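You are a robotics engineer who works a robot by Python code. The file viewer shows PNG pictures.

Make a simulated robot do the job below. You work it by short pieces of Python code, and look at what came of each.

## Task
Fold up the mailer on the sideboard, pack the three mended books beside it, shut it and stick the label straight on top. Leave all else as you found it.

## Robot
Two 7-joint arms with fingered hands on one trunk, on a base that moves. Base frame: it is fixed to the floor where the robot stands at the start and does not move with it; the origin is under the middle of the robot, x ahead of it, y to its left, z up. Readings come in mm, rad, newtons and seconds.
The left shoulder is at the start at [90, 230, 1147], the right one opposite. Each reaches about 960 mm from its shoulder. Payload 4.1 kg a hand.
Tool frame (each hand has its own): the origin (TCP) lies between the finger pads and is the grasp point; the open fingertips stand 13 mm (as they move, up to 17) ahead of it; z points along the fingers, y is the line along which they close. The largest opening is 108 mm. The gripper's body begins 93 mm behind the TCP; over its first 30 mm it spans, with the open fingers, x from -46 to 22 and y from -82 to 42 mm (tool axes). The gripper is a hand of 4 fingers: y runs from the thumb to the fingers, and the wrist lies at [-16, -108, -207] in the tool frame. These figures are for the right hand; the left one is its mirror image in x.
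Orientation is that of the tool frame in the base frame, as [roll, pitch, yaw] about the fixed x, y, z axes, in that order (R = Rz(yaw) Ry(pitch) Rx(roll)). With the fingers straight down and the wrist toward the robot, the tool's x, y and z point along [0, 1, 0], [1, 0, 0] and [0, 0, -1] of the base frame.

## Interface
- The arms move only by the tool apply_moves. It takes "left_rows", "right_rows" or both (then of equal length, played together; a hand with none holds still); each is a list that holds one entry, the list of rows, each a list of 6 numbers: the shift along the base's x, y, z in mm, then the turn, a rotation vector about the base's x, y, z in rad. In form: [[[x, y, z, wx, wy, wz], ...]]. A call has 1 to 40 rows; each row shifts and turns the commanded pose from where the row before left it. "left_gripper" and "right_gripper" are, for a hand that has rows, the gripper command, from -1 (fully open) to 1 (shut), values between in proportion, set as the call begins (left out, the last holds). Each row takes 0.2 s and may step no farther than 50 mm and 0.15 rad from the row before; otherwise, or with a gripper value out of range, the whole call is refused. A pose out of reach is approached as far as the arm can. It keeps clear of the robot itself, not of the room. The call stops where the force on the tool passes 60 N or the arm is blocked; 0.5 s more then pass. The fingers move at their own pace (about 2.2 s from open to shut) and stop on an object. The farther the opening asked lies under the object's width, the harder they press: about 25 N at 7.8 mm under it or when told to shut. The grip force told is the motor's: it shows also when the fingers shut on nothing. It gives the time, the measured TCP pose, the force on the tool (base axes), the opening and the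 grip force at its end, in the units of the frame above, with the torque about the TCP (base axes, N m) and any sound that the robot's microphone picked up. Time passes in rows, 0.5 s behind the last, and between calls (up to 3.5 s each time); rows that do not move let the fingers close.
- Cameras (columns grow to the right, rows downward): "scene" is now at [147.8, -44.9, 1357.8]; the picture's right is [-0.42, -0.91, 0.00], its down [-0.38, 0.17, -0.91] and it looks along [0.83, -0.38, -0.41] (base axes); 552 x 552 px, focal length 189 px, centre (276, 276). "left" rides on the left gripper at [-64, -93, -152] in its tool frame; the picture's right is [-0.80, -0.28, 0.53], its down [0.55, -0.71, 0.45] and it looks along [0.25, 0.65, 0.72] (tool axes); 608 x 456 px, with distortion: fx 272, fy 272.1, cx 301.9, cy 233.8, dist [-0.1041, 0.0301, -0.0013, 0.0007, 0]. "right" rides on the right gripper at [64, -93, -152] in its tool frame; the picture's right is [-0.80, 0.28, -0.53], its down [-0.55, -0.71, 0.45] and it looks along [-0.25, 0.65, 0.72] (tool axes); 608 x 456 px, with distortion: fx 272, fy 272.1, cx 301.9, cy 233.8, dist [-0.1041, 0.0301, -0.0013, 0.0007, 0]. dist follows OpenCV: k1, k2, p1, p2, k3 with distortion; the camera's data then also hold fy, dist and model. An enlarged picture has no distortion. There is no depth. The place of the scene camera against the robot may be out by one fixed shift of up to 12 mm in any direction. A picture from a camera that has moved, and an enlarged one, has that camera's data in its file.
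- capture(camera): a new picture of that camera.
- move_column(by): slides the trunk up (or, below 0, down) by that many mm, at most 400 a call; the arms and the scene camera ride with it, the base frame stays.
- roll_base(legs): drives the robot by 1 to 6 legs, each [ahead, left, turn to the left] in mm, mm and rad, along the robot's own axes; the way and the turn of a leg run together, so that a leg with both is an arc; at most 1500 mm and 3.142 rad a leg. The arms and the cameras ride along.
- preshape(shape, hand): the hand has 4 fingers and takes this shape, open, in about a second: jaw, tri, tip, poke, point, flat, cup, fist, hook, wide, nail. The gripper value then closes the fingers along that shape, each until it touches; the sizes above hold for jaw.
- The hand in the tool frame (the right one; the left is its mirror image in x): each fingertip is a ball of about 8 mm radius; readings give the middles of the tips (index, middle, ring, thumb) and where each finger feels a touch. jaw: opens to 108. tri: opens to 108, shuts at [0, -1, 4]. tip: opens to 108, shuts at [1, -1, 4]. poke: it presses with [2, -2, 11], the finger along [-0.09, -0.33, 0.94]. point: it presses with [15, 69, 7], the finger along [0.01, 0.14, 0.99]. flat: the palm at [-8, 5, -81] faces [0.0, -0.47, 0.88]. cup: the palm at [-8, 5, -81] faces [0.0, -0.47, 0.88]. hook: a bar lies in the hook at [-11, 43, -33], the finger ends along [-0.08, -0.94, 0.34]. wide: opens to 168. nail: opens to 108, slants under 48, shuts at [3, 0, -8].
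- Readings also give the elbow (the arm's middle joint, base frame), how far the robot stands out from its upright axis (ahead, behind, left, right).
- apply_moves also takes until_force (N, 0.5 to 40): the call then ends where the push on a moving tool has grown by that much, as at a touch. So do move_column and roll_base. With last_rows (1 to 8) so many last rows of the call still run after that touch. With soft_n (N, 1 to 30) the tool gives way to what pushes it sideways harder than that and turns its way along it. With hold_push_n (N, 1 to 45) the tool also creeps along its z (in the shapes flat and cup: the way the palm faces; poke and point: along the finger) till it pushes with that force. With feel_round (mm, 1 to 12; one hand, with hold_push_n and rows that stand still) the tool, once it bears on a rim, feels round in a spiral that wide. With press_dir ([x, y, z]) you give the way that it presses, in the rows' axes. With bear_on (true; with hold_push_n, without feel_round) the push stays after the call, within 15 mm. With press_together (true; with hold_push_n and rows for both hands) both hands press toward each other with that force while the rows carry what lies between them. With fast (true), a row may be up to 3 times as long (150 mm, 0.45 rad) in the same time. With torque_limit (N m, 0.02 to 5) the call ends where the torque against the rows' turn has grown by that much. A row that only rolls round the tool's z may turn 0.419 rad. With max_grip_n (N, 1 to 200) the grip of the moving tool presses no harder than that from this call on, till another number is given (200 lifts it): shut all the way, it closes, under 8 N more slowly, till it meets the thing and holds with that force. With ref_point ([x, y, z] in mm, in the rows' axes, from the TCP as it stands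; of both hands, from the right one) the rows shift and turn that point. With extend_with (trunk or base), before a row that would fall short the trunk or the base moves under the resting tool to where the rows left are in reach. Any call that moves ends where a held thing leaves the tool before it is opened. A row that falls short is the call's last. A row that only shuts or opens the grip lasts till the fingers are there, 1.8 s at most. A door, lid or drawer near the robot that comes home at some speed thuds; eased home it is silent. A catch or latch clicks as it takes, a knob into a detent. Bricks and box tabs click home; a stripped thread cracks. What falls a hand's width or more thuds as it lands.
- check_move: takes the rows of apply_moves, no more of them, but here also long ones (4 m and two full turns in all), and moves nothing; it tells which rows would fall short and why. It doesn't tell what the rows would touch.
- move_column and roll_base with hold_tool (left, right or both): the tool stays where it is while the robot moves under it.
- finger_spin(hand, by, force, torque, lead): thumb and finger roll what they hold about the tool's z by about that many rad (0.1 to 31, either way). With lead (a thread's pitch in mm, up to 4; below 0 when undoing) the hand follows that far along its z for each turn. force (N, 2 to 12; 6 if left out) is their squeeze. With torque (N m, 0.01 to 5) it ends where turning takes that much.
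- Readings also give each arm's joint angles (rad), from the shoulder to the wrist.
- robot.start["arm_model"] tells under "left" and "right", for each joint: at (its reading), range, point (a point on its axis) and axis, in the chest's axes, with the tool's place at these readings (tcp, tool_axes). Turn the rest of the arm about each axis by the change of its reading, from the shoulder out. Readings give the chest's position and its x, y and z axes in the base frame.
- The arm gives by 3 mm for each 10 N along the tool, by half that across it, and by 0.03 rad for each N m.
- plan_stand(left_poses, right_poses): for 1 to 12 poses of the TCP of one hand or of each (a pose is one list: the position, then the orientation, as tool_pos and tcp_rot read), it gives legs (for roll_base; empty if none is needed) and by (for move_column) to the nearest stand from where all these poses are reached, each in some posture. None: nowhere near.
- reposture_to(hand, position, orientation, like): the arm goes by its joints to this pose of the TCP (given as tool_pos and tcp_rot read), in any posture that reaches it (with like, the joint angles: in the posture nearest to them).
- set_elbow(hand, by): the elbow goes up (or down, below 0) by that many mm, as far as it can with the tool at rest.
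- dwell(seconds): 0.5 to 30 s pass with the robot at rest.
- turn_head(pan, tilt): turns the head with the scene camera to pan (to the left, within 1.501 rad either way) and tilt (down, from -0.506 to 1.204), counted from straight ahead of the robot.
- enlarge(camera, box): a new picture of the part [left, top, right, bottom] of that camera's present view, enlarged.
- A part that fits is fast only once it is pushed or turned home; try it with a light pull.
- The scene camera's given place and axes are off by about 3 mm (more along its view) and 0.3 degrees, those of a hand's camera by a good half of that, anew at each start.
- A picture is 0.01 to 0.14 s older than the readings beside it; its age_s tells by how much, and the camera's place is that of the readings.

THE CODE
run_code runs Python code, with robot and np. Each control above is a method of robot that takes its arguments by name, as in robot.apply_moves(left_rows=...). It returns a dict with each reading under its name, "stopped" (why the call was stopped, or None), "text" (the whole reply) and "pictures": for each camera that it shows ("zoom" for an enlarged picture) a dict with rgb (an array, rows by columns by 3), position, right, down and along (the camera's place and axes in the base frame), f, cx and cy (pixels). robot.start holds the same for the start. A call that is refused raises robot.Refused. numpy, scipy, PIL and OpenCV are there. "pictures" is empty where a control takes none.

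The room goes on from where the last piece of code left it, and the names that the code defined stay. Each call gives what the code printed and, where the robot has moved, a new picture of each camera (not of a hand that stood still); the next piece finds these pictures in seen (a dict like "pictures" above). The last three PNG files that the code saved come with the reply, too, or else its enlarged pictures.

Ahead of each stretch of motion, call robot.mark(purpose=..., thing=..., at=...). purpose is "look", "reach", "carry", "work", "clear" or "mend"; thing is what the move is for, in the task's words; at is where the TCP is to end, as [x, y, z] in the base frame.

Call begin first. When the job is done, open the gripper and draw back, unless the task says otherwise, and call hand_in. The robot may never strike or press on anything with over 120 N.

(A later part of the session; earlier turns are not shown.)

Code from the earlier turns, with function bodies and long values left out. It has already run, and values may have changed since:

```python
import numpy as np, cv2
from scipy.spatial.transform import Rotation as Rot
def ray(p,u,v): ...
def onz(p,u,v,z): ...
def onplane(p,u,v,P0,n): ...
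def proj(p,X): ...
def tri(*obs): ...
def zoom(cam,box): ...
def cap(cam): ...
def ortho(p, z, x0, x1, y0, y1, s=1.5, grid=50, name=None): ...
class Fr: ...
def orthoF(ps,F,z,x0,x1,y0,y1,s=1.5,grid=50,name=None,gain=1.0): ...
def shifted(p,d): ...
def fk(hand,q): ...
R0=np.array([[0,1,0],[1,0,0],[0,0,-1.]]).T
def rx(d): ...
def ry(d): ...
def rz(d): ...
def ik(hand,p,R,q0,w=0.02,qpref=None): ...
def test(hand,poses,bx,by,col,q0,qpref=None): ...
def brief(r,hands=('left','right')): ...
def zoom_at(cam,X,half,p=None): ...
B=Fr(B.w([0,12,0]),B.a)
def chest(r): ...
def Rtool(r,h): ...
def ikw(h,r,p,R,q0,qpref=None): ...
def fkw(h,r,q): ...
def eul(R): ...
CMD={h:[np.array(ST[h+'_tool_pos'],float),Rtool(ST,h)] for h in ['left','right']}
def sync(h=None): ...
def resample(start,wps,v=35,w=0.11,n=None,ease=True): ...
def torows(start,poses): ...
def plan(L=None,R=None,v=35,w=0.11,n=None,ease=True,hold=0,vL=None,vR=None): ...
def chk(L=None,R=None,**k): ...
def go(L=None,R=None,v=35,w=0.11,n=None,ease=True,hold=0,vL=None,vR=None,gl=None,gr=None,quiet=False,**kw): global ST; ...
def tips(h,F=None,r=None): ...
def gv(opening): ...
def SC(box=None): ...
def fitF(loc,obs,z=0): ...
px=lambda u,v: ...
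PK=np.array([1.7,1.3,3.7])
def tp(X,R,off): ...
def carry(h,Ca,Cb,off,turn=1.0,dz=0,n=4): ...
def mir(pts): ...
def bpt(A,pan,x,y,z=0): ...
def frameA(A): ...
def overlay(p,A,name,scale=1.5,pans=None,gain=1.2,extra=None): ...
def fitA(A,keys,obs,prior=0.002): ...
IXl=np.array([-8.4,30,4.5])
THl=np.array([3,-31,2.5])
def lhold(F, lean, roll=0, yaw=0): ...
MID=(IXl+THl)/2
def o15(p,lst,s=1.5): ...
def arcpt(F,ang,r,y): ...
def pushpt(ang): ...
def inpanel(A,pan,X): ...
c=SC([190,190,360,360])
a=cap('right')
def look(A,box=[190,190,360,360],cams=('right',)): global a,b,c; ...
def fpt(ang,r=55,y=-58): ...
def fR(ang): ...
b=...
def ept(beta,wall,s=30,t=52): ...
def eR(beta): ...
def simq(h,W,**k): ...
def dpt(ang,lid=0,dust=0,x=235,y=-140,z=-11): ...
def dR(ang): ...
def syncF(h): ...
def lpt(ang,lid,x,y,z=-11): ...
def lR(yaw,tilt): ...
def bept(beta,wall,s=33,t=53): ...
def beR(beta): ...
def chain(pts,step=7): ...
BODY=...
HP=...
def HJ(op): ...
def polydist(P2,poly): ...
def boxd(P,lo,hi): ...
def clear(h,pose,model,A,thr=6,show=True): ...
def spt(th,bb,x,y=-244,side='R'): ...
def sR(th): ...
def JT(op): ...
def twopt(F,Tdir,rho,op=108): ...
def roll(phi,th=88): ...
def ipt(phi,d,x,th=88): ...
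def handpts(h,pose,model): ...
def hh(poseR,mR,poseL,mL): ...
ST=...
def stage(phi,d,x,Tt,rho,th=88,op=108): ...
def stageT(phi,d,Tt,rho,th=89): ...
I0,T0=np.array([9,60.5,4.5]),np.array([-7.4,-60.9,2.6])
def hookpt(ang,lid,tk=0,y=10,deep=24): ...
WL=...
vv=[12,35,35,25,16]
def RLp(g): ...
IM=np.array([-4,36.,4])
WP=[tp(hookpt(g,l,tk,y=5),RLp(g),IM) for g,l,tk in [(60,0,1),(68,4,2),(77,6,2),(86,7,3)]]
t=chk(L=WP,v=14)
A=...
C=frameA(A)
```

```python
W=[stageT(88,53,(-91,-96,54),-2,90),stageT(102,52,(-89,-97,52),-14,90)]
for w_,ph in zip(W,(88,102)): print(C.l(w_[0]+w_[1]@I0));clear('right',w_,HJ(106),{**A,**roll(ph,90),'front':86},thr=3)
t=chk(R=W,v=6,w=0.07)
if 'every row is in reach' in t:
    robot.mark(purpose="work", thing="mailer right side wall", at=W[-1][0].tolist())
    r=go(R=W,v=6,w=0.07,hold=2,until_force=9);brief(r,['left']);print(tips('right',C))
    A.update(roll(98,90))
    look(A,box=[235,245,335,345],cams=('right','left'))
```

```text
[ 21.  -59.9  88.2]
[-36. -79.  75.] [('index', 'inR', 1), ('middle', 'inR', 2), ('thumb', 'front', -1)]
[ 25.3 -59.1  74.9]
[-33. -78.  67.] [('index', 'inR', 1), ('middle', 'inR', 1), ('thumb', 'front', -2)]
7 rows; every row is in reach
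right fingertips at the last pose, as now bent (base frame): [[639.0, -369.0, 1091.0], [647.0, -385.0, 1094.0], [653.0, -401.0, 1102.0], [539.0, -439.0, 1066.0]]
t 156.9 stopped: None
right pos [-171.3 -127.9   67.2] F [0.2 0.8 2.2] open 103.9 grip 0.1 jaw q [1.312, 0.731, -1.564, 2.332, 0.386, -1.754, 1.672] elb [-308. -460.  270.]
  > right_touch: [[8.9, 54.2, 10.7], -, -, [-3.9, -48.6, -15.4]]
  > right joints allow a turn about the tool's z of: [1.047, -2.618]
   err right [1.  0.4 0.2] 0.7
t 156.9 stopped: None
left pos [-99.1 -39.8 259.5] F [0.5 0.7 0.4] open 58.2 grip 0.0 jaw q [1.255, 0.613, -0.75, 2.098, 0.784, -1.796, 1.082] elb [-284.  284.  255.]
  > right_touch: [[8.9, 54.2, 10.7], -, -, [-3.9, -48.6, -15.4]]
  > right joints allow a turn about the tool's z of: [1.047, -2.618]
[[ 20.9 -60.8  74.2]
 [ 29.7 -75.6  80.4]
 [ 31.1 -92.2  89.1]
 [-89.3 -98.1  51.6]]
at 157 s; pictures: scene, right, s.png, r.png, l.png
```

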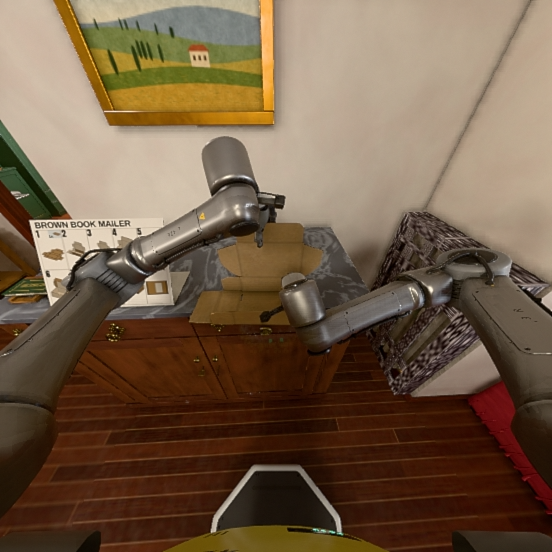

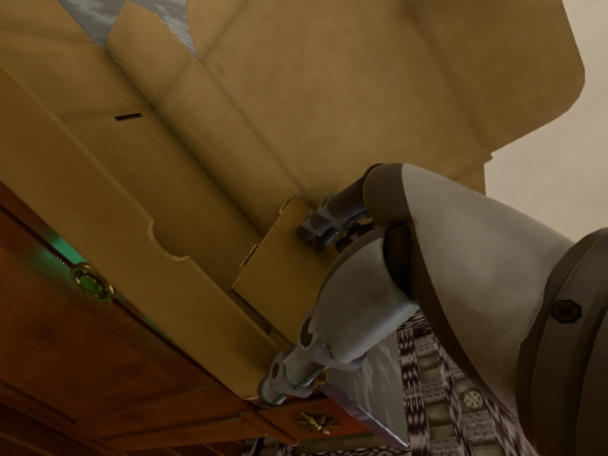

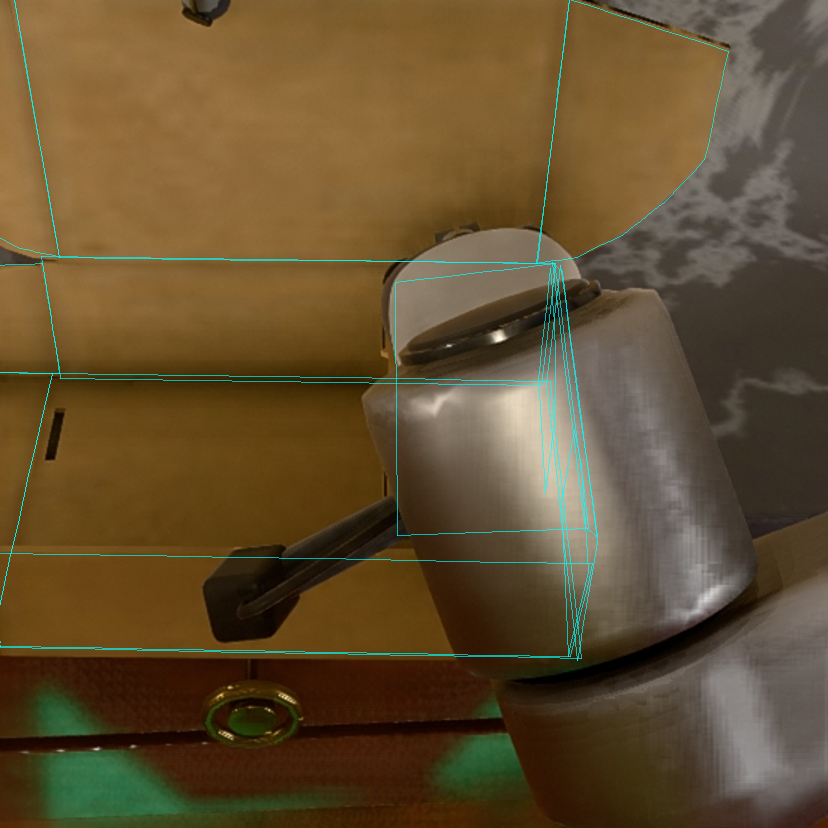

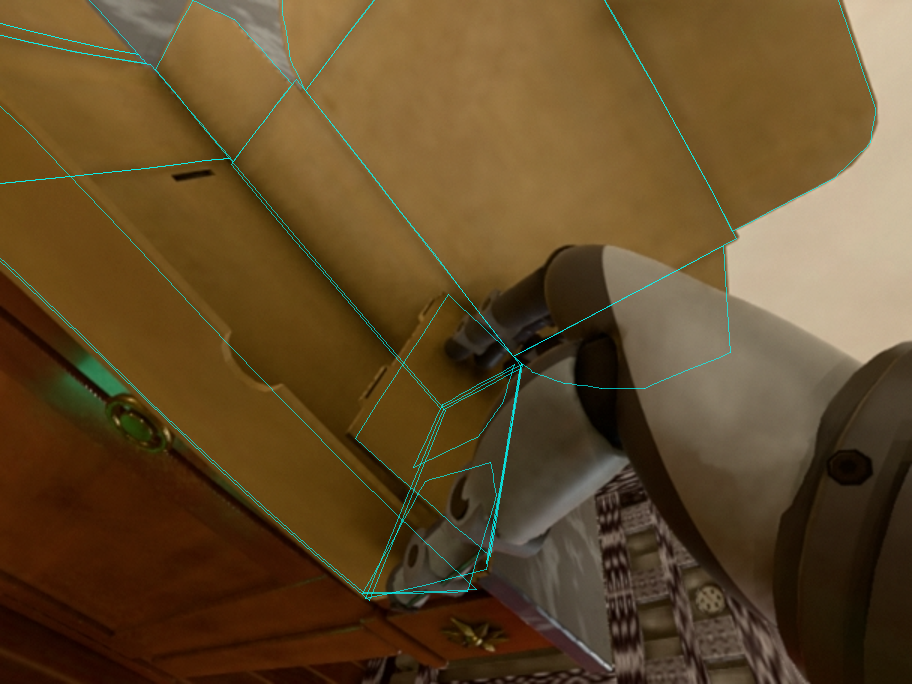

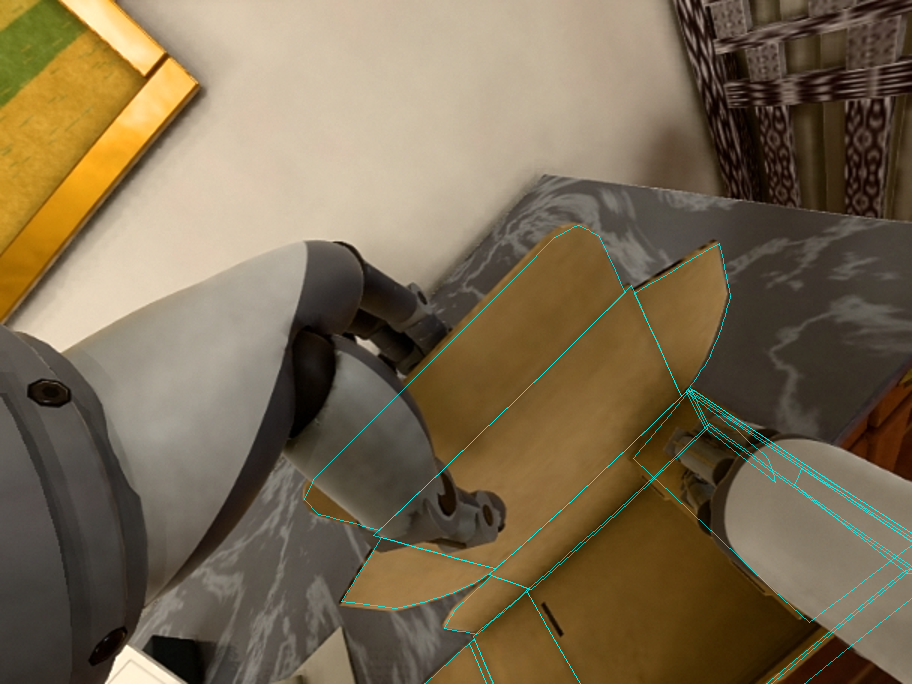

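```python
A['front']=87
def jp(F,yaw,pitch,rho,op): return tp(C.w(F),C.R@rz(yaw)@ry(-pitch)@rx(rho)@R0,JT(op)[0])
Rn=C.R.T@CMD['right'][1]@R0.T;print(Rot.from_matrix(Rn).as_euler('ZYX',degrees=True))
Wa=[jp([8,-60,74],16,11,-12,106),jp([0,-59,74],34,10,-9,106),jp([-5,-58,74],55,9,-5,106)]
Wb=[jp([-9,-57,73],75,9,-3,80),jp([-11,-57,71],88,9,-1,56)]
Ak={**A,**roll(100,90)}
for w_,op in zip(Wa+Wb,(106,106,106,80,56)): print(C.l(w_[0]+w_[1]@JT(op)[1]).round(),end=' ');clear('right',w_,HJ(op),Ak,thr=6)
simq('right',Wa+Wb,v=10)
t=chk(R=Wa+Wb,v=10,w=0.12)
```

```text
[ 11.  -13.6 -14. ]
[-102. -108.   55.] [-48. -84.  68.] [('index', 'inR', -3), ('middle', 'inR', -2), ('ring', 'inR', 2)]
[ -90. -139.   57.] [ -46. -100.   69.] [('index', 'inR', -3), ('middle', 'inR', -2), ('ring', 'inR', 2)]
[ -61. -165.   58.] [ -33. -113.   69.] [('index', 'inR', -2), ('middle', 'inR', -3), ('ring', 'inR', 1)]
[ -20. -151.   60.] [ -13. -105.   70.] [('index', 'inR', -3), ('middle', 'inR', -3), ('ring', 'inR', 1)]
[  -1. -127.   61.] [ -3. -93.  70.] [('index', 'inR', -5), ('middle', 'inR', -5), ('ring', 'inR', -1), ('thumb', 'earFR', 4), ('thumb', 'outR', 1), ('thumb', 'stripR', 6)]
[1.31, 0.76, -1.55, 2.34, 0.41, -1.72, 1.65] 0.0 elb [-154. -418.  270.] wr [-191.  -81.  243.]
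[1.29, 0.86, -1.54, 2.4, 0.4, -1.53, 1.55] 0.0 elb [-171. -454.  279.] wr [-191. -116.  251.]
[1.26, 1.0, -1.54, 2.4, 0.39, -1.24, 1.38] 0.0 elb [-198. -497.  292.] wr [-176. -159.  253.]
[1.27, 1.1, -1.54, 2.36, 0.46, -0.93, 1.18] 0.0 elb [-220. -524.  310.] wr [-148. -196.  256.]
[1.34, 1.17, -1.6, 2.29, 0.64, -0.63, 0.93] 0.0 elb [-232. -536.  336.] wr [-113. -226.  257.]
[1.51, 1.16, -1.77, 2.19, 0.93, -0.37, 0.59] 0.0 elb [-223. -520.  379.] wr [ -72. -237.  258.]
[1.58, 1.1, -1.71, 2.08, 1.73, -0.36, -0.21] 0.0 elb [-208. -498.  396.] wr [ -29. -239.  258.]
[1.46, 1.05, -1.49, 1.93, 2.03, -0.59, -0.61] 0.0 elb [-196. -492.  360.] wr [   4. -233.  257.]
[1.46, 1.05, -1.49, 1.93, 2.03, -0.59, -0.61] 0.0 elb [-196. -492.  360.] wr [   4. -233.  257.]
14 rows; every row is in reach
right fingertips at the last pose, as now bent (base frame): [[599.0, -360.0, 1087.0], [614.0, -349.0, 1090.0], [631.0, -345.0, 1094.0], [643.0, -468.0, 1071.0]]
at 157 s; pictures: scene
```

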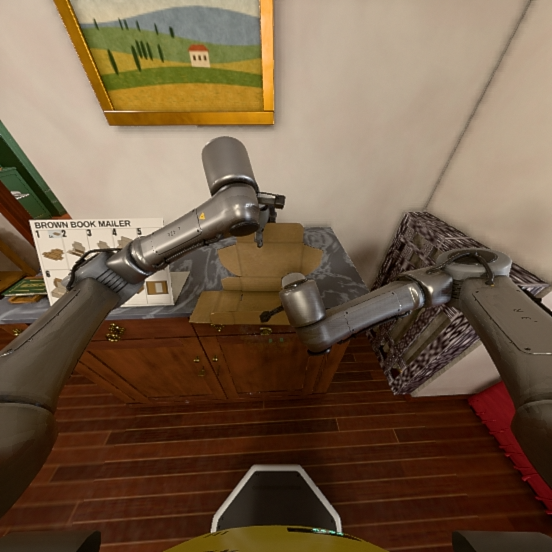

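```python
Wa=[jp([8,-62,76],16,11,-12,106),jp([0,-62,77],34,10,-9,106),jp([-5,-62,77],55,9,-5,106),jp([-8,-62,77],68,9,-3,106)]
robot.mark(purpose="work", thing="mailer right side wall", at=Wb[-1][0].tolist())
r=go(R=Wa,v=10,w=0.13)
if not r['stopped']:
    r=go(R=[jp([-11,-61,73],88,9,-1,54)],n=5,ease=False,gr=gv(54),max_grip_n=8)
print(tips('right',C))
A.update(roll(100,90));look(A,box=[235,245,335,345],cams=('right','left'))
```

```text
t 159.7 stopped: None
right pos [-164.6 -172.1   71.5] F [0.5 0.6 2.5] open 102.8 grip 0.1 jaw q [1.534, 1.194, -1.789, 2.208, 1.019, -0.319, 0.503] elb [-390. -573.  388.]
  > right_touch: [[7.8, 52.9, 12.7], [-14.4, 65.6, 12.4], -, -]
  > right joints allow a turn about the tool's z of: [2.443, 0.0]
   err right [-0.7 -0.3 -0.4] 0.8
t 161.3 stopped: None
right pos [-144.4 -148.6   71.1] F [-0.1  0.6  1.6] open 51.1 grip 0.0 jaw q [1.525, 1.058, -1.562, 1.939, 2.121, -0.548, -0.668] elb [-353. -536.  382.]
  > right_touch: [-, [-14.1, 35.4, 13.0], -, -]
  > right joints allow a turn about the tool's z of: [0.175, -1.92]
   err right [-0.6 -1.3 -0.6] 0.7
[[ -10.7  -65.5   72.6]
 [   7.6  -62.    73.9]
 [  24.5  -64.9   77.3]
 [  -1.  -127.7   62.9]]
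at 162 s; pictures: scene, right, s.png, r.png, l.png
```

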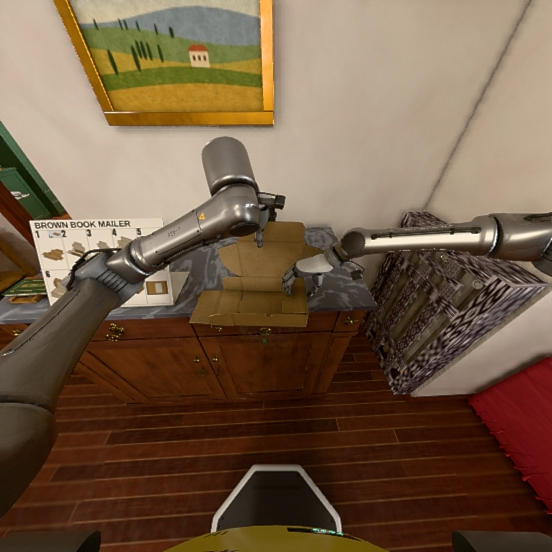

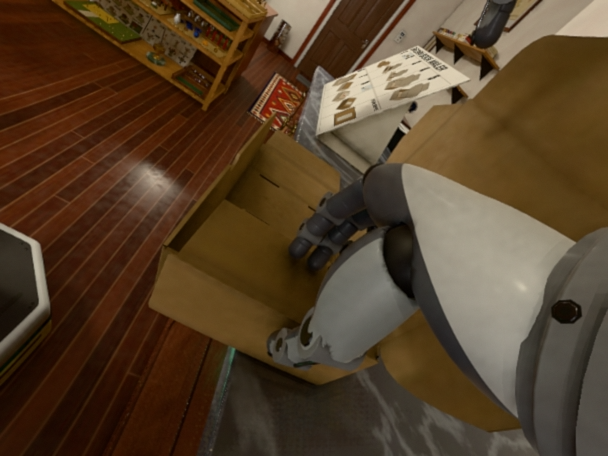

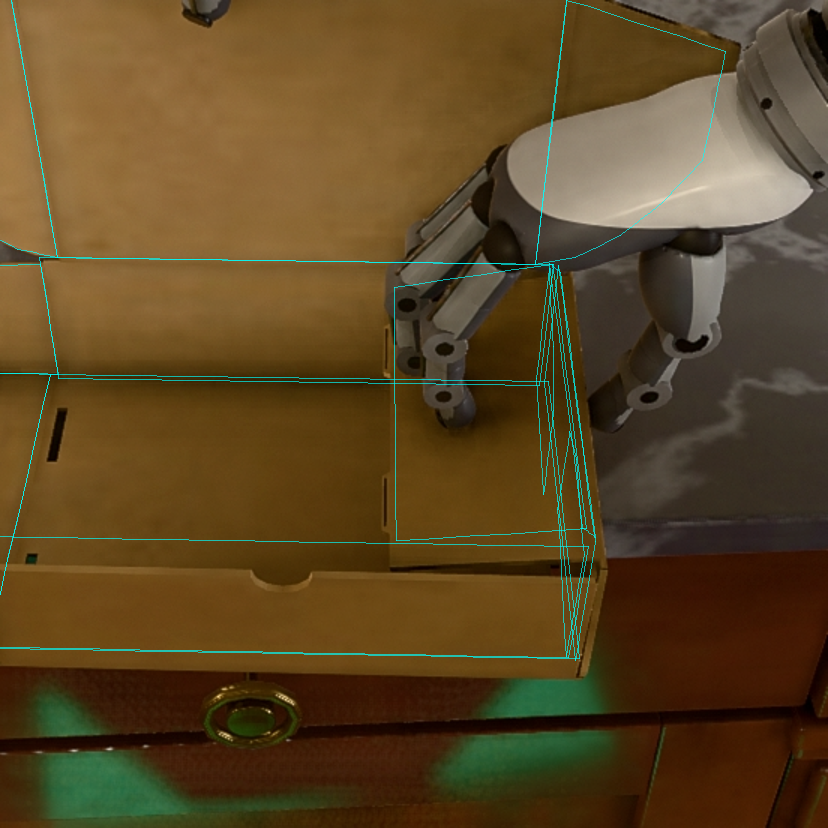

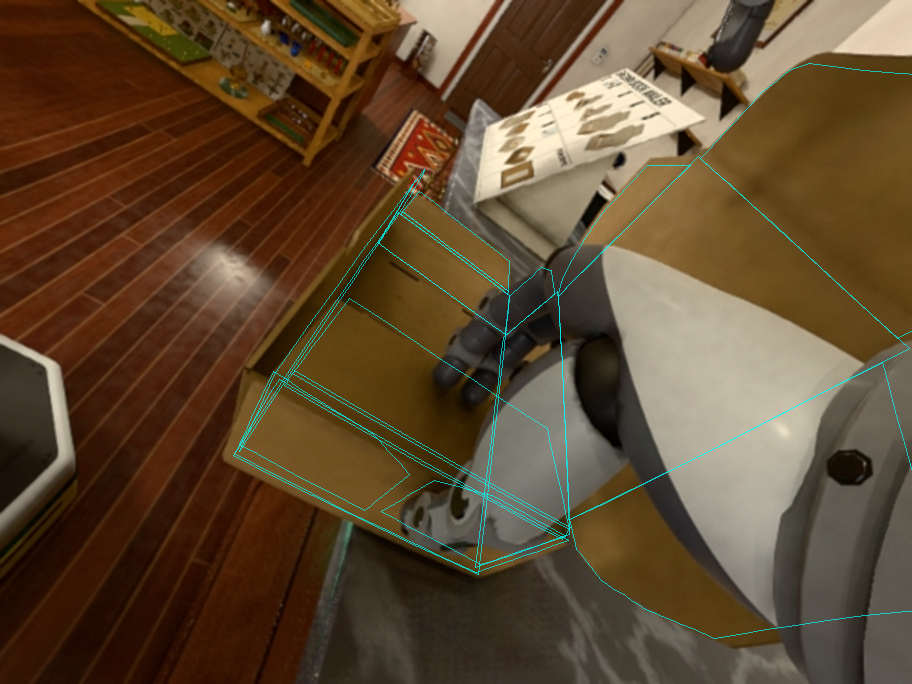

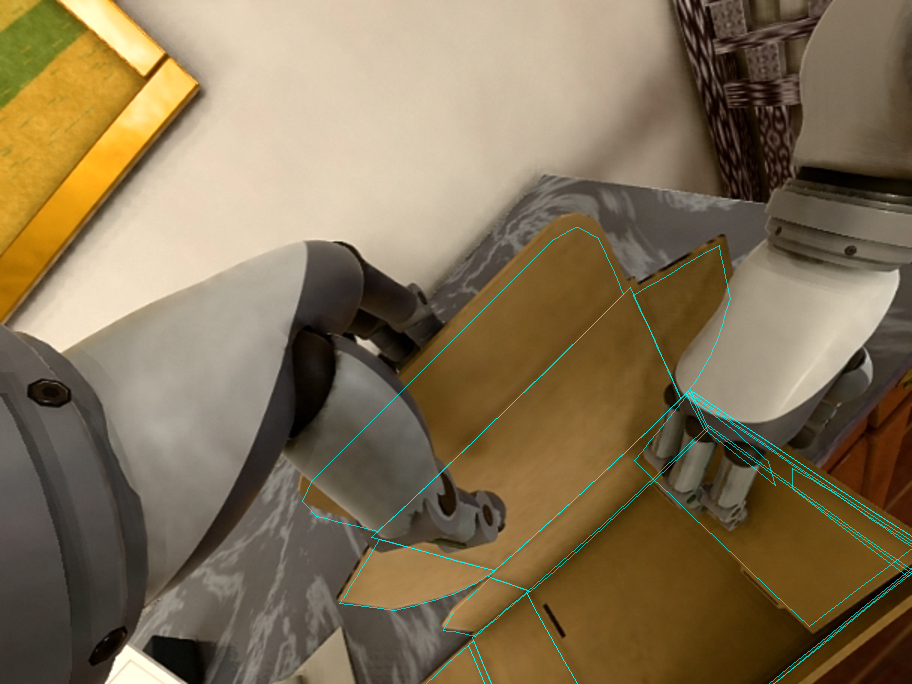

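```python
W=[jp([-10,-62,55],89,6,0,52),jp([-9,-63,37],90,3,0,52)]
print([C.l(w_[0]+w_[1]@JT(52)[1]) for w_ in W])
r=go(R=W,v=7,hold=2,until_force=12);brief(r,['left']);print(tips('right',C))
A.update(roll(138,90));look(A,box=[235,245,335,345],cams=('right','left'))
```

```text
[array([   0.7, -128.4,   49. ]), array([   2.9, -129.5,   34.5])]
t 163.6 stopped: None
right pos [-140.3 -147.8   37.6] F [0.9 1.1 2.6] open 54.3 grip 0.1 jaw q [1.548, 0.977, -1.63, 1.878, 2.075, -0.6, -0.651] elb [-334. -511.  376.]
  > right_touch: [[8.3, 29.3, 8.3], [-13.0, 32.9, 12.3], -, -]
  > right joints allow a turn about the tool's z of: [0.175, -1.571]
   err right [ 0.2  0.2 -1.6] 0.4
t 163.6 stopped: None
left pos [-99.1 -40.4 259. ] F [ 1.2 -0.4  0.3] open 58.2 grip 0.0 jaw q [1.257, 0.613, -0.749, 2.1, 0.785, -1.798, 1.084] elb [-283.  286.  250.]
  > right_touch: [[8.3, 29.3, 8.3], [-13.0, 32.9, 12.3], -, -]
  > right joints allow a turn about the tool's z of: [0.175, -1.571]
[[  -9.   -60.6   36.1]
 [   9.5  -60.8   35.6]
 [  27.3  -62.5   39.7]
 [   3.7 -130.9   32.3]]
at 164 s; pictures: scene, right, s.png, r.png, l.png
```

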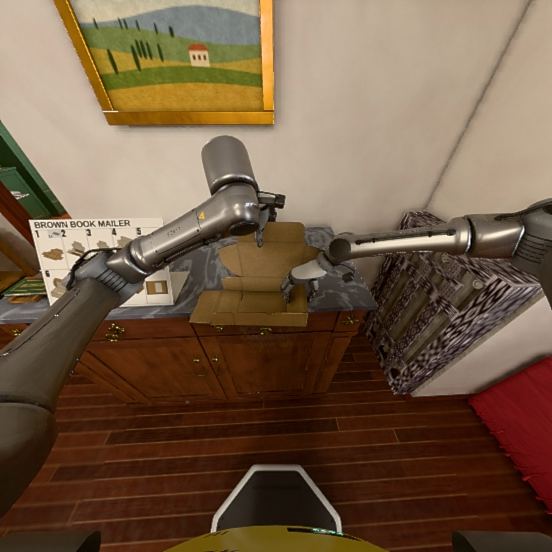

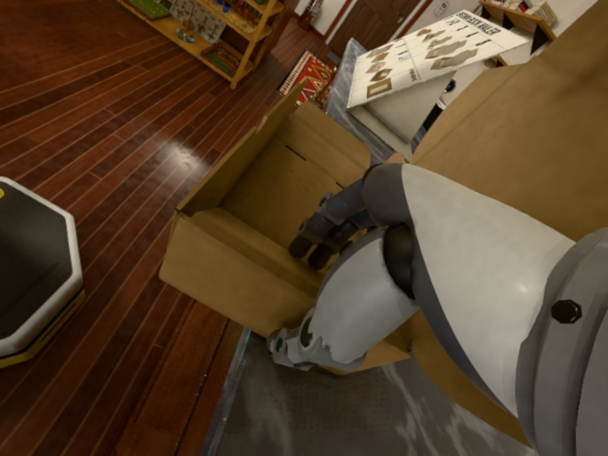

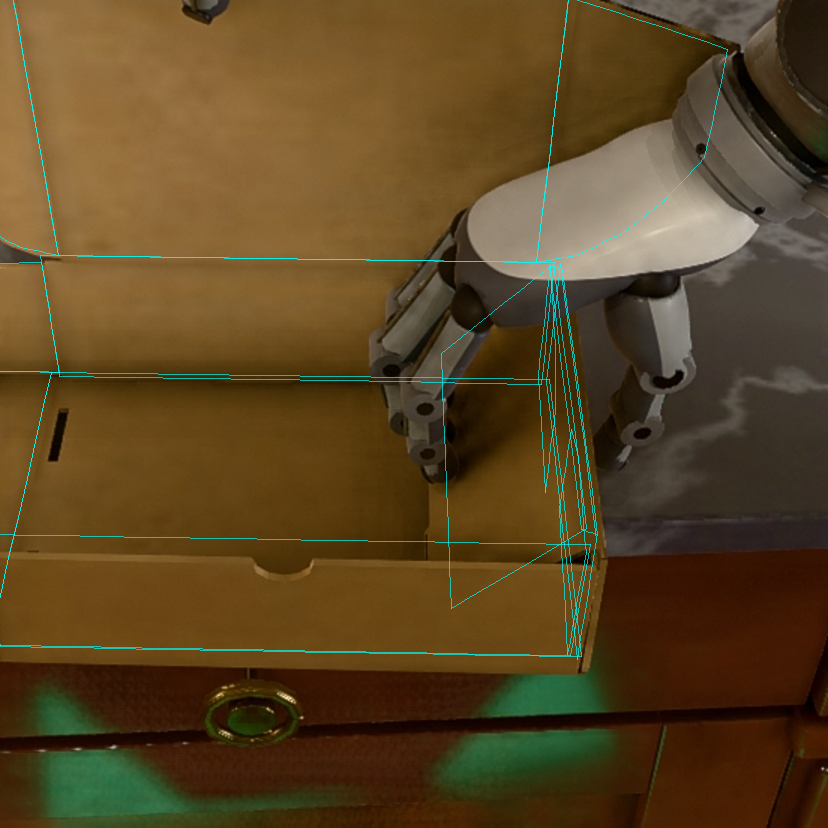

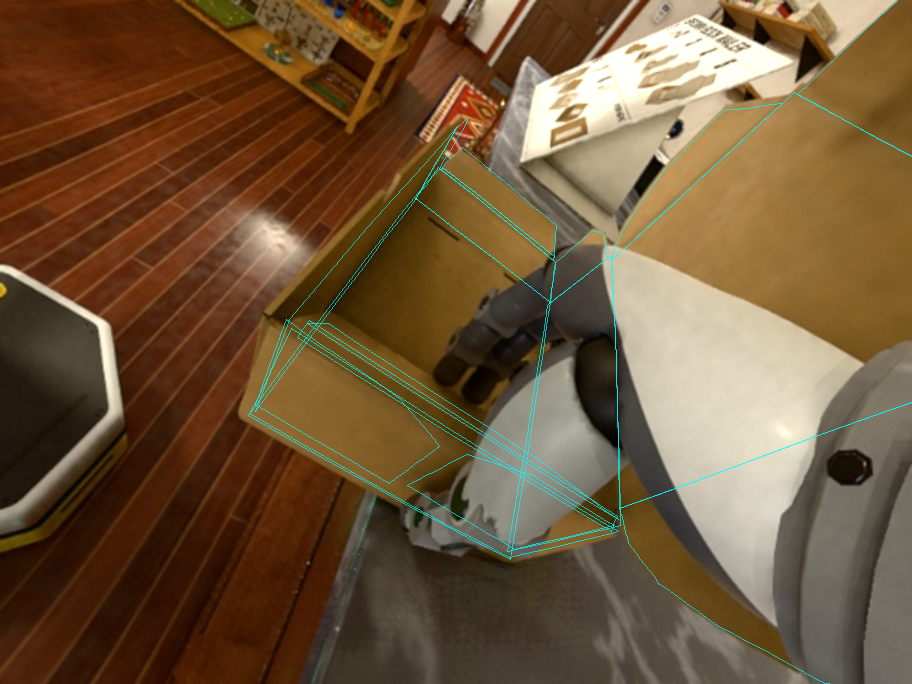

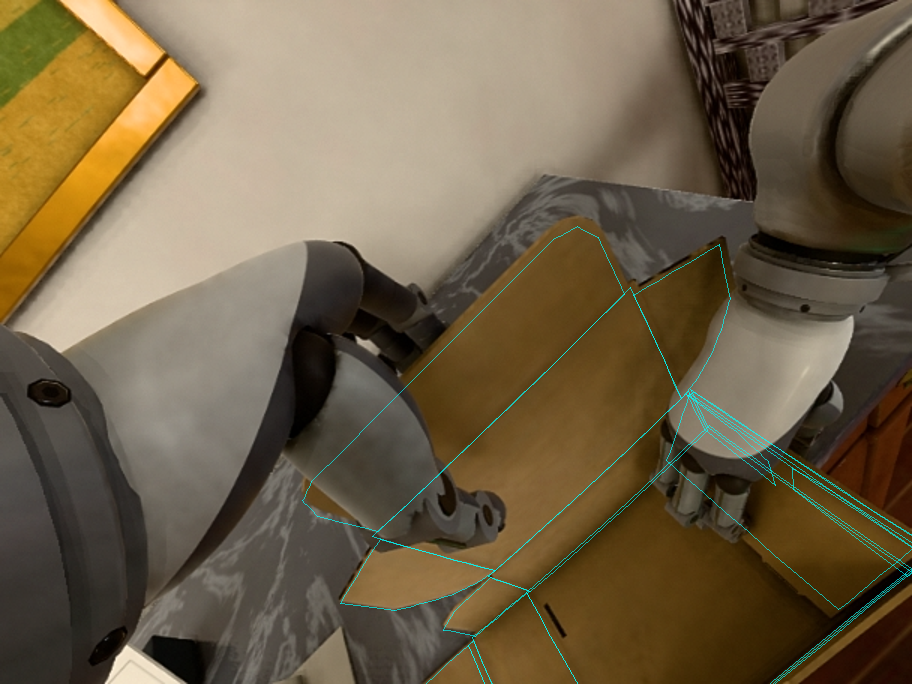

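```python
print(HP); print(BODY); print(PK,MID,THl,IXl)
print(ST['text'])
look(A,cams=('right','left'))
```

```text
{'tip': array([[  1.7,   1.3,   3.7,   8. ],
       [  2.4,   7.2,  -4.2,   8.2],
       [  3. ,  13. , -12. ,   8.5]]), 'index': array([[  3. ,  13. , -12. ,   8.5],
       [  4. ,  17.3, -20. ,   8.8],
       [  5. ,  21.7, -28. ,   9.2],
       [  6. ,  26. , -36. ,   9.5],
       [  6. ,  26. , -36. ,   9.5],
       [  6.9,  26.9, -43. ,   9.7],
       [  7.7,  27.7, -50. ,   9.9],
       [  8.6,  28.6, -57. ,  10.1],
       [  9.4,  29.4, -64. ,  10.4],
       [ 10.3,  30.3, -71. ,  10.6],
       [ 11.1,  31.1, -78. ,  10.8],
       [ 12. ,  32. , -85. ,  11. ]]), 'middle': array([[ -8. ,  33. , -88. ,  11. ],
       [ -8.1,  33.3, -80.4,  10.8],
       [ -8.3,  33.6, -72.9,  10.6],
       [ -8.4,  33.9, -65.3,  10.4],
       [ -8.6,  34.1, -57.7,  10.1],
       [ -8.7,  34.4, -50.1,   9.9],
       [ -8.9,  34.7, -42.6,   9.7],
       [ -9. ,  35. , -35. ,   9.5],
       [ -9. ,  35. , -35. ,   9.5],
       [ -9.3,  26. , -34. ,   9.2],
       [ -9.7,  17. , -33. ,   8.8],
       [-10. ,   8. , -32. ,   8.5],
       [-10. ,   8. , -32. ,   8.5],
       [-10. ,   4.3, -38.3,   8.3],
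       [-10. ,   0.7, -44.7,   8.2],
       [-10. ,  -3. , -51. ,   8. ]]), 'ring': array([[-32. ,  28. , -88. ,  11. ],
       [-31.7,  28. , -80.3,  10.8],
       [-31.3,  28. , -72.7,  10.5],
       [-31. ,  28. , -65. ,  10.2],
       [-30.7,  28. , -57.3,  10. ],
       [-30.3,  28. , -49.7,   9.8],
       [-30. ,  28. , -42. ,   9.5],
       [-30. ,  28. , -42. ,   9.5],
       [-29.3,  19.7, -41.3,   9.2],
       [-28.7,  11.3, -40.7,   8.8],
       [-28. ,   3. , -40. ,   8.5],
       [-28. ,   3. , -40. ,   8.5],
       [-27.3,  -0.7, -46.3,   8.3],
       [-26.7,  -4.3, -52.7,   8.2],
       [-26. ,  -8. , -59. ,   8. ]]), 'thumb': array([[  5.7,  -3. , -43. ,   8. ],
       [  6.8, -10. , -36. ,   9. ],
       [  8. , -17. , -29. ,  10. ],
       [  8. , -17. , -29. ,  10. ],
       [  7.5, -24.2, -32.2,  10.5],
       [  7. , -31.5, -35.5,  11. ],
       [  6.5, -38.8, -38.8,  11.5],
       [  6. , -46. , -42. ,  12. ],
       [  6. , -46. , -42. ,  12. ],
       [  5.6, -44.9, -49.6,  12.9],
       [  5.1, -43.7, -57.1,  13.7],
       [  4.7, -42.6, -64.7,  14.6],
       [  4.3, -41.4, -72.3,  15.4],
       [  3.9, -40.3, -79.9,  16.3],
       [  3.4, -39.1, -87.4,  17.1],
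       [  3. , -38. , -95. ,  18. ]]), 'palm': array([[ -12. ,   10. , -108. ,   30. ],
       [ -12.5,    3.3, -111.7,   30.3],
       [ -13. ,   -3.3, -115.3,   30.7],
       [ -13.5,  -10. , -119. ,   31. ],
       [ -14. ,  -16.7, -122.7,   31.3],
       [ -14.5,  -23.3, -126.3,   31.7],
       [ -15. ,  -30. , -130. ,   32. ],
       [ -15. ,  -30. , -130. ,   32. ],
       [ -15.2,  -36.7, -134.7,   33. ],
       [ -15.3,  -43.3, -139.3,   34. ],
       [ -15.5,  -50. , -144. ,   35. ],
       [ -15.7,  -56.7, -148.7,   36. ],
       [ -15.8,  -63.3, -153.3,   37. ],
       [ -16. ,  -70. , -158. ,   38. ],
       [ -16. ,  -70. , -158. ,   38. ],
       [ -16. ,  -74.8, -164.1,   40.1],
       [ -16. ,  -79.5, -170.2,   42.2],
       [ -16. ,  -84.2, -176.4,   44.4],
       [ -16. ,  -89. , -182.5,   46.5],
       [ -16. ,  -93.8, -188.6,   48.6],
       [ -16. ,  -98.5, -194.8,   50.8],
       [ -16. , -103.2, -200.9,   52.9],
       [ -16. , -108. , -207. ,   55. ]]), 'side': array([[ -38. ,   20. ,  -98. ,   13. ],
       [ -37.8,   14.4, -102.6,   13.2],
       [ -37.5,    8.8, -107.2,   13.5],
       [ -37.2,    3.1, -111.9,   13.8],
       [ -37. ,   -2.5, -116.5,   14. ],
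       [ -36.8,   -8.1, -121.1,   14.2],
       [ -36.5,  -13.8, -125.8,   14.5],
       [ -36.2,  -19.4, -130.4,   14.8],
       [ -36. ,  -25. , -135. ,   15. ]]), 'cam': array([[  25. ,  -90. , -175. ,    8. ],
       [  32.4,  -90.6, -172. ,    8.4],
       [  39.8,  -91.2, -169. ,    8.8],
       [  47.2,  -91.8, -166. ,    9.2],
       [  54.6,  -92.4, -163. ,    9.6],
       [  62. ,  -93. , -160. ,   10. ]]), 'camb': array([[  64.,  -95., -160.,   24.]])}
{'palm': array([[ -12. ,   10. , -108. ,   30. ],
       [ -12.5,    3.3, -111.7,   30.3],
       [ -13. ,   -3.3, -115.3,   30.7],
       [ -13.5,  -10. , -119. ,   31. ],
       [ -14. ,  -16.7, -122.7,   31.3],
       [ -14.5,  -23.3, -126.3,   31.7],
       [ -15. ,  -30. , -130. ,   32. ],
       [ -15. ,  -30. , -130. ,   32. ],
       [ -15.2,  -36.7, -134.7,   33. ],
       [ -15.3,  -43.3, -139.3,   34. ],
       [ -15.5,  -50. , -144. ,   35. ],
       [ -15.7,  -56.7, -148.7,   36. ],
       [ -15.8,  -63.3, -153.3,   37. ],
       [ -16. ,  -70. , -158. ,   38. ],
       [ -16. ,  -70. , -158. ,   38. ],
       [ -16. ,  -74.8, -164.1,   40.1],
       [ -16. ,  -79.5, -170.2,   42.2],
       [ -16. ,  -84.2, -176.4,   44.4],
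       [ -16. ,  -89. , -182.5,   46.5],
       [ -16. ,  -93.8, -188.6,   48.6],
       [ -16. ,  -98.5, -194.8,   50.8],
       [ -16. , -103.2, -200.9,   52.9],
       [ -16. , -108. , -207. ,   55. ]]), 'side': array([[ -38. ,   20. ,  -98. ,   13. ],
       [ -37.8,   14.4, -102.6,   13.2],
       [ -37.5,    8.8, -107.2,   13.5],
       [ -37.2,    3.1, -111.9,   13.8],
       [ -37. ,   -2.5, -116.5,   14. ],
       [ -36.8,   -8.1, -121.1,   14.2],
       [ -36.5,  -13.8, -125.8,   14.5],
       [ -36.2,  -19.4, -130.4,   14.8],
       [ -36. ,  -25. , -135. ,   15. ]]), 'cam': array([[  25. ,  -90. , -175. ,    8. ],
       [  32.4,  -90.6, -172. ,    8.4],
       [  39.8,  -91.2, -169. ,    8.8],
       [  47.2,  -91.8, -166. ,    9.2],
       [  54.6,  -92.4, -163. ,    9.6],
       [  62. ,  -93. , -160. ,   10. ]]), 'camb': array([[  64.,  -95., -160.,   24.]])}
[1.7 1.3 3.7] [-2.7 -0.5  3.5] [  3.  -31.    2.5] [-8.4 30.   4.5]
t: 163.6
left_tool_pos: [631.5, -297.7, 1273.0]
left_tcp_rot: [2.976, -0.039, 1.609]
left_contact_force: [1.3, 0.0, 0.3]
left_mean force: [0.38, 0.06, -0.15]
left_wrist_torque: [0.03, 0.01, 0.02]
left_opening: 58.2
left_grasp_force: 0.0
left_shape: jaw
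left_fingertips: [[-7.8, 36.3, 3.9], [10.2, 37.0, 4.0], [28.0, 36.7, -0.1], [3.6, -37.9, 3.0]]
left_joint angles: [1.257, 0.613, -0.749, 2.1, 0.785, -1.798, 1.084]
left_elbow: [354.1, -45.5, 1264.5]
right_tool_pos: [626.1, -412.6, 1051.6]
right_tcp_rot: [3.083, -0.003, -2.856]
right_contact_force: [0.5, 1.3, 2.6]
right_mean force: [-0.2, 0.88, 2.06]
right_wrist_torque: [0.05, 0.02, 0.01]
right_opening: 54.3
right_grasp_force: 0.1
right_shape: jaw
right_fingertips: [[9.1, 35.7, 3.6], [-9.4, 35.5, 4.1], [-27.2, 34.0, -0.2], [-3.4, -34.7, 3.3]]
right_touch: [[8.3, 29.3, 8.3], [-13.0, 32.9, 12.3], -, -]
right_joint angles: [1.548, 0.977, -1.63, 1.878, 2.075, -0.6, -0.651]
right_elbow: [556.2, -818.6, 1390.2]
right joints allow a turn about the tool's z of: [0.175, -1.571]
trunk travel left (down, up): [-822.0, 118.0]
robot x, y, heading: [29.9, -520.6, 0.302]
stands out: [707.0, 289.0, 430.0, 520.0]
chest position: [37.2, -518.5, 1315.1]
chest axes: [[0.9536, 0.3009, -0.0046], [-0.3009, 0.9537, 0.0003], [0.0044, 0.0011, 1.0]]
head pan, tilt: [-0.002, 0.7]
at 164 s; pictures: s.png, r.png, l.png
```

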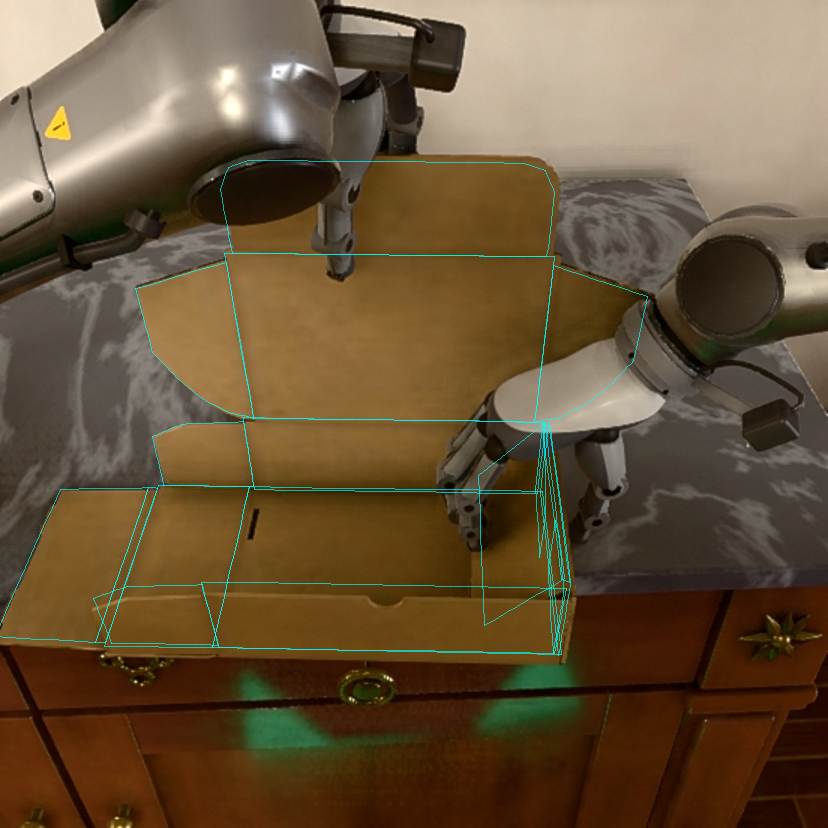

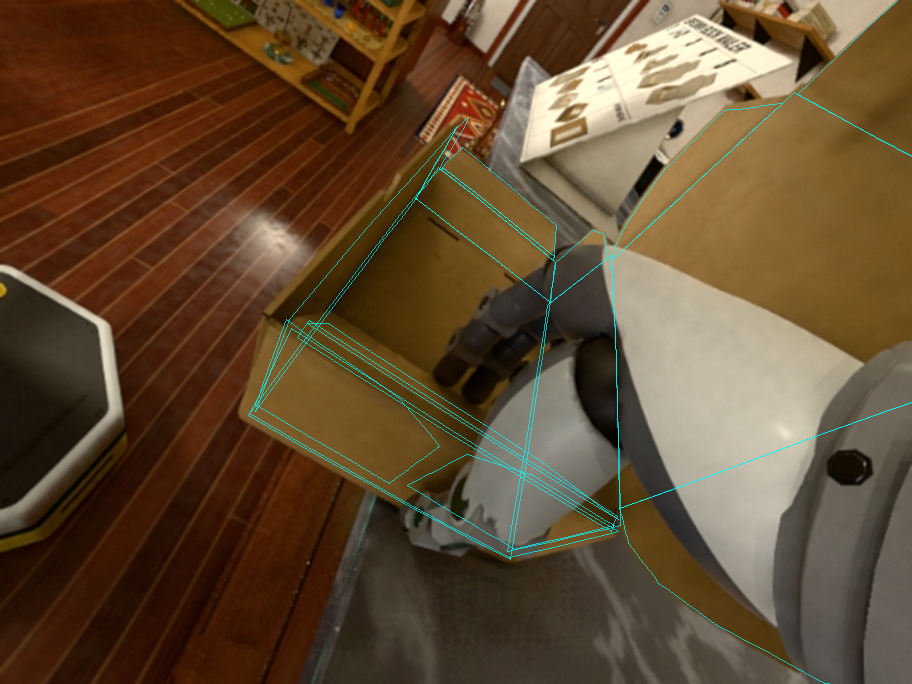

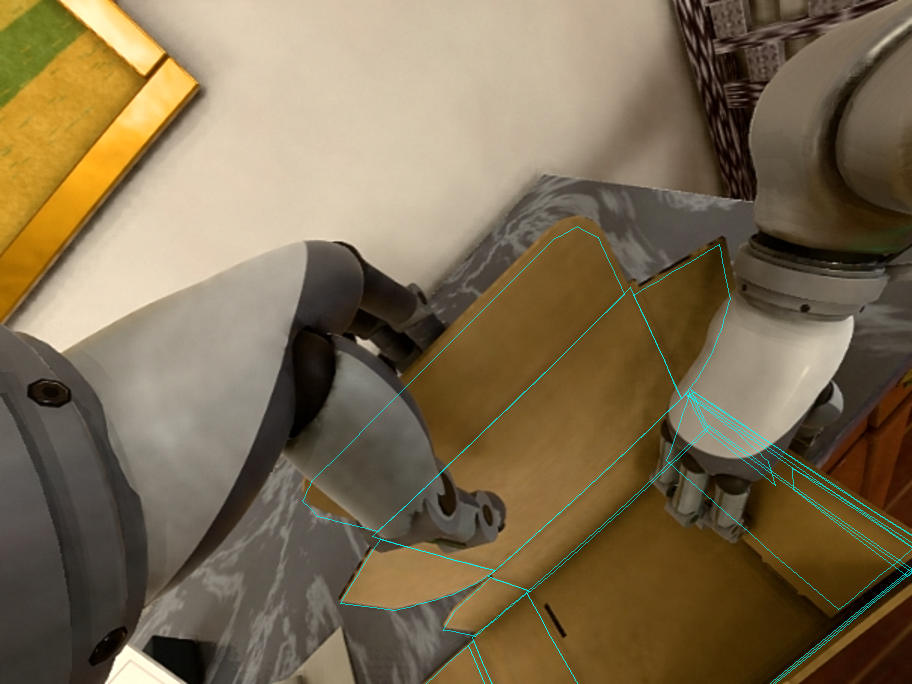

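```python
bz=zoom('left',[400,230,608,456]); overlay(bz,A,'l.png',pans=[],gain=1.6)
c=SC([260,260,330,340]); overlay(c,A,'s.png',pans=['base','front'],gain=1.6)
print(tips('right',C)); print(C.l(B.w([0,0,0])), np.degrees(C.a-B.a))
```

```text
[[  -9.   -60.6   36.1]
 [   9.5  -60.8   35.6]
 [  27.3  -62.5   39.7]
 [   3.7 -130.9   32.3]]
[135.   56.4   0. ] -2.0999999999999996
at 164 s; pictures: l.png, s.png
```

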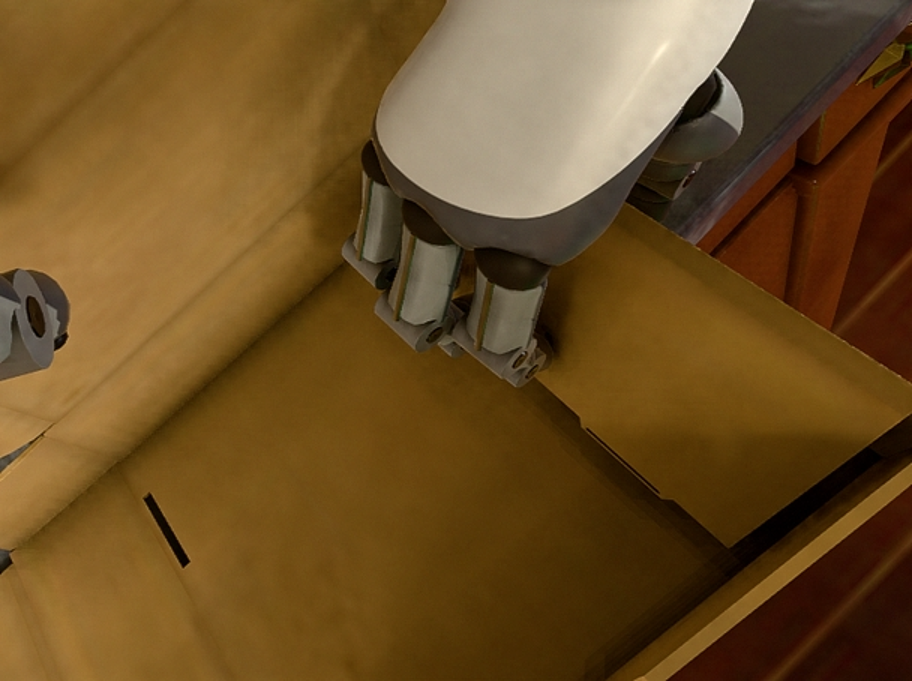

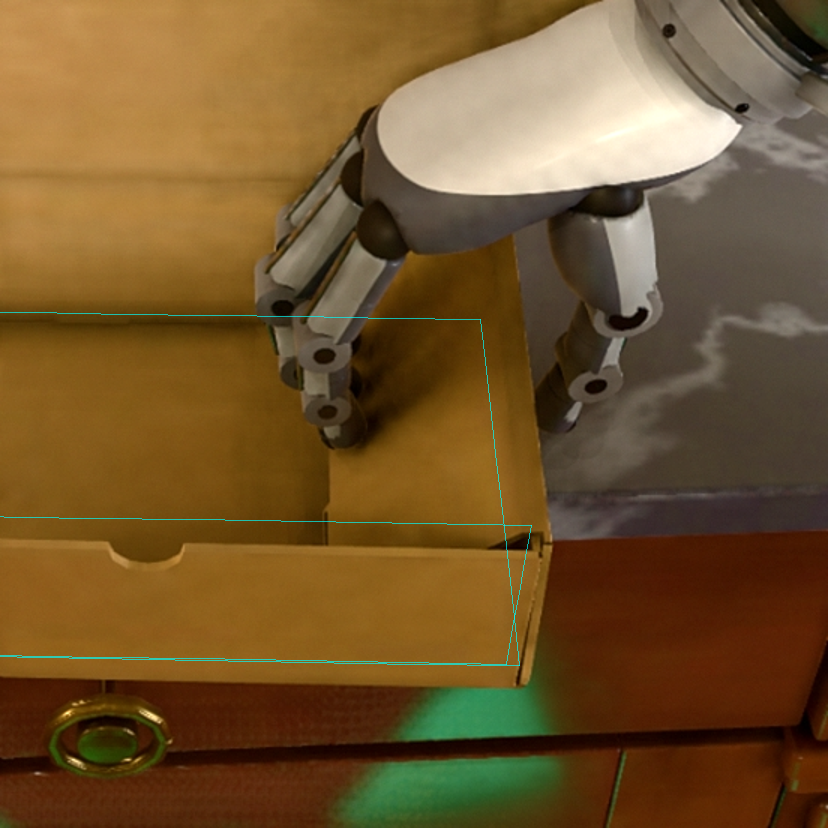

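```python
cL=SC([175,255,265,345]); overlay(cL,A,'l.png',pans=['base','front','outL'],gain=1.6)
cW=SC([180,230,330,380]); overlay(cW,A,'r.png',pans=[],gain=1.5)
```

```text
at 164 s; pictures: l.png, r.png
```

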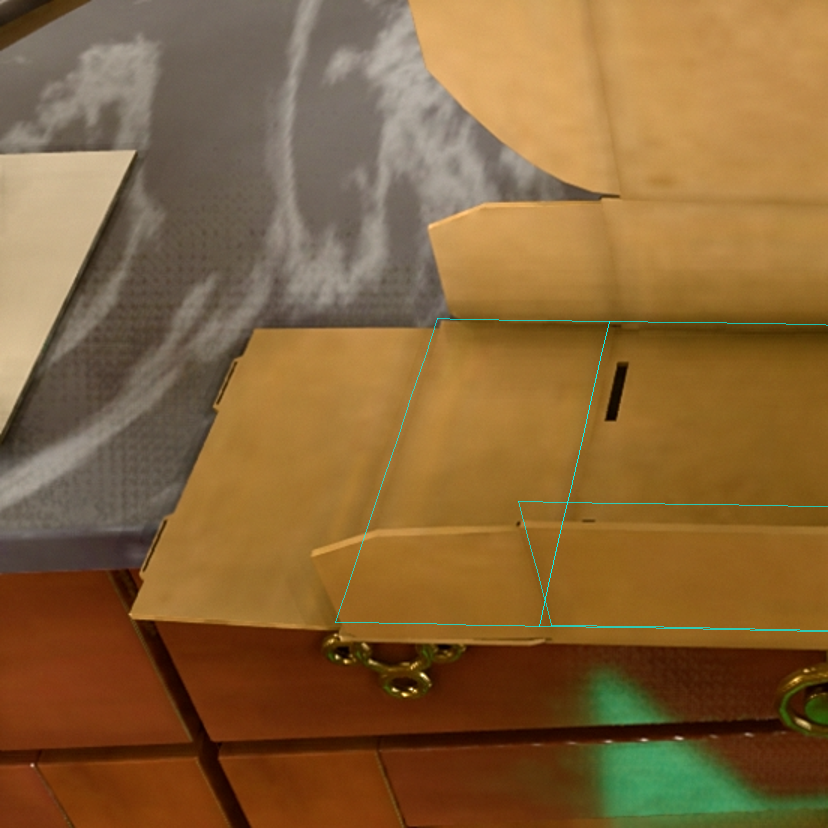

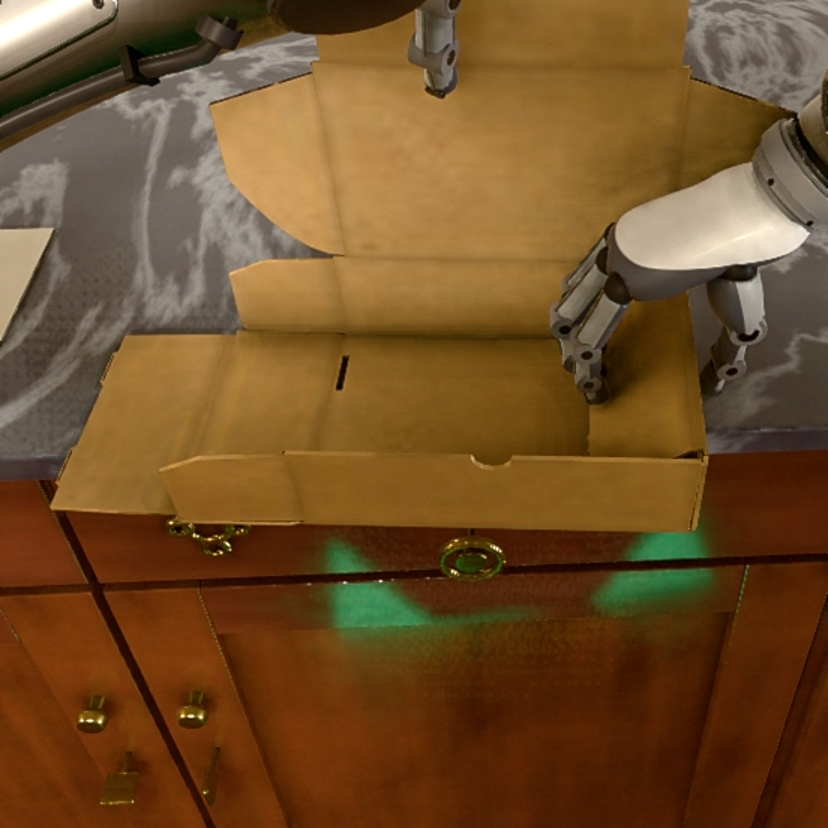

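```python
obs=o15(cL,[(255,328,'inL',(71,267)),(131,616,'inL',(-71,267)),(622,363,'base',(56,109.4)),(611,420,'base',(25,109.4)),(519,524,'front',(-150,113)),(312,553,'earFL',(-131,185)),(429,226,'earBL',(131,185))])+o15(c,[(523,686,'base',(-78,-117,-3)),(538,548,'front',(-150,-113))])+o15(bz,[(147,495,'base',(56,109.4)),(185,566,'base',(25,109.4))])
A2=fitA(A,['x','y','yaw','front','back'],obs)
A3=fitA(A,['x','y','yaw','front','back','pitch'],obs)
overlay(cW,A2,'r.png',gain=1.5)
```

```text
{'x': -138.8, 'y': -53.2, 'yaw': -2.1, 'front': 81.4, 'back': 86.7} res [0.6 2.6 1.  1.4 0.1 1.3 0.7 2.2 1.1 3.6 2.5]
{'x': -139.0, 'y': -53.3, 'yaw': -2.1, 'front': 83.7, 'back': 87.0, 'pitch': 1.2} res [0.5 1.6 1.7 1.6 0.4 1.5 0.1 1.2 1.1 3.6 2.5]
at 164 s; pictures: r.png
```

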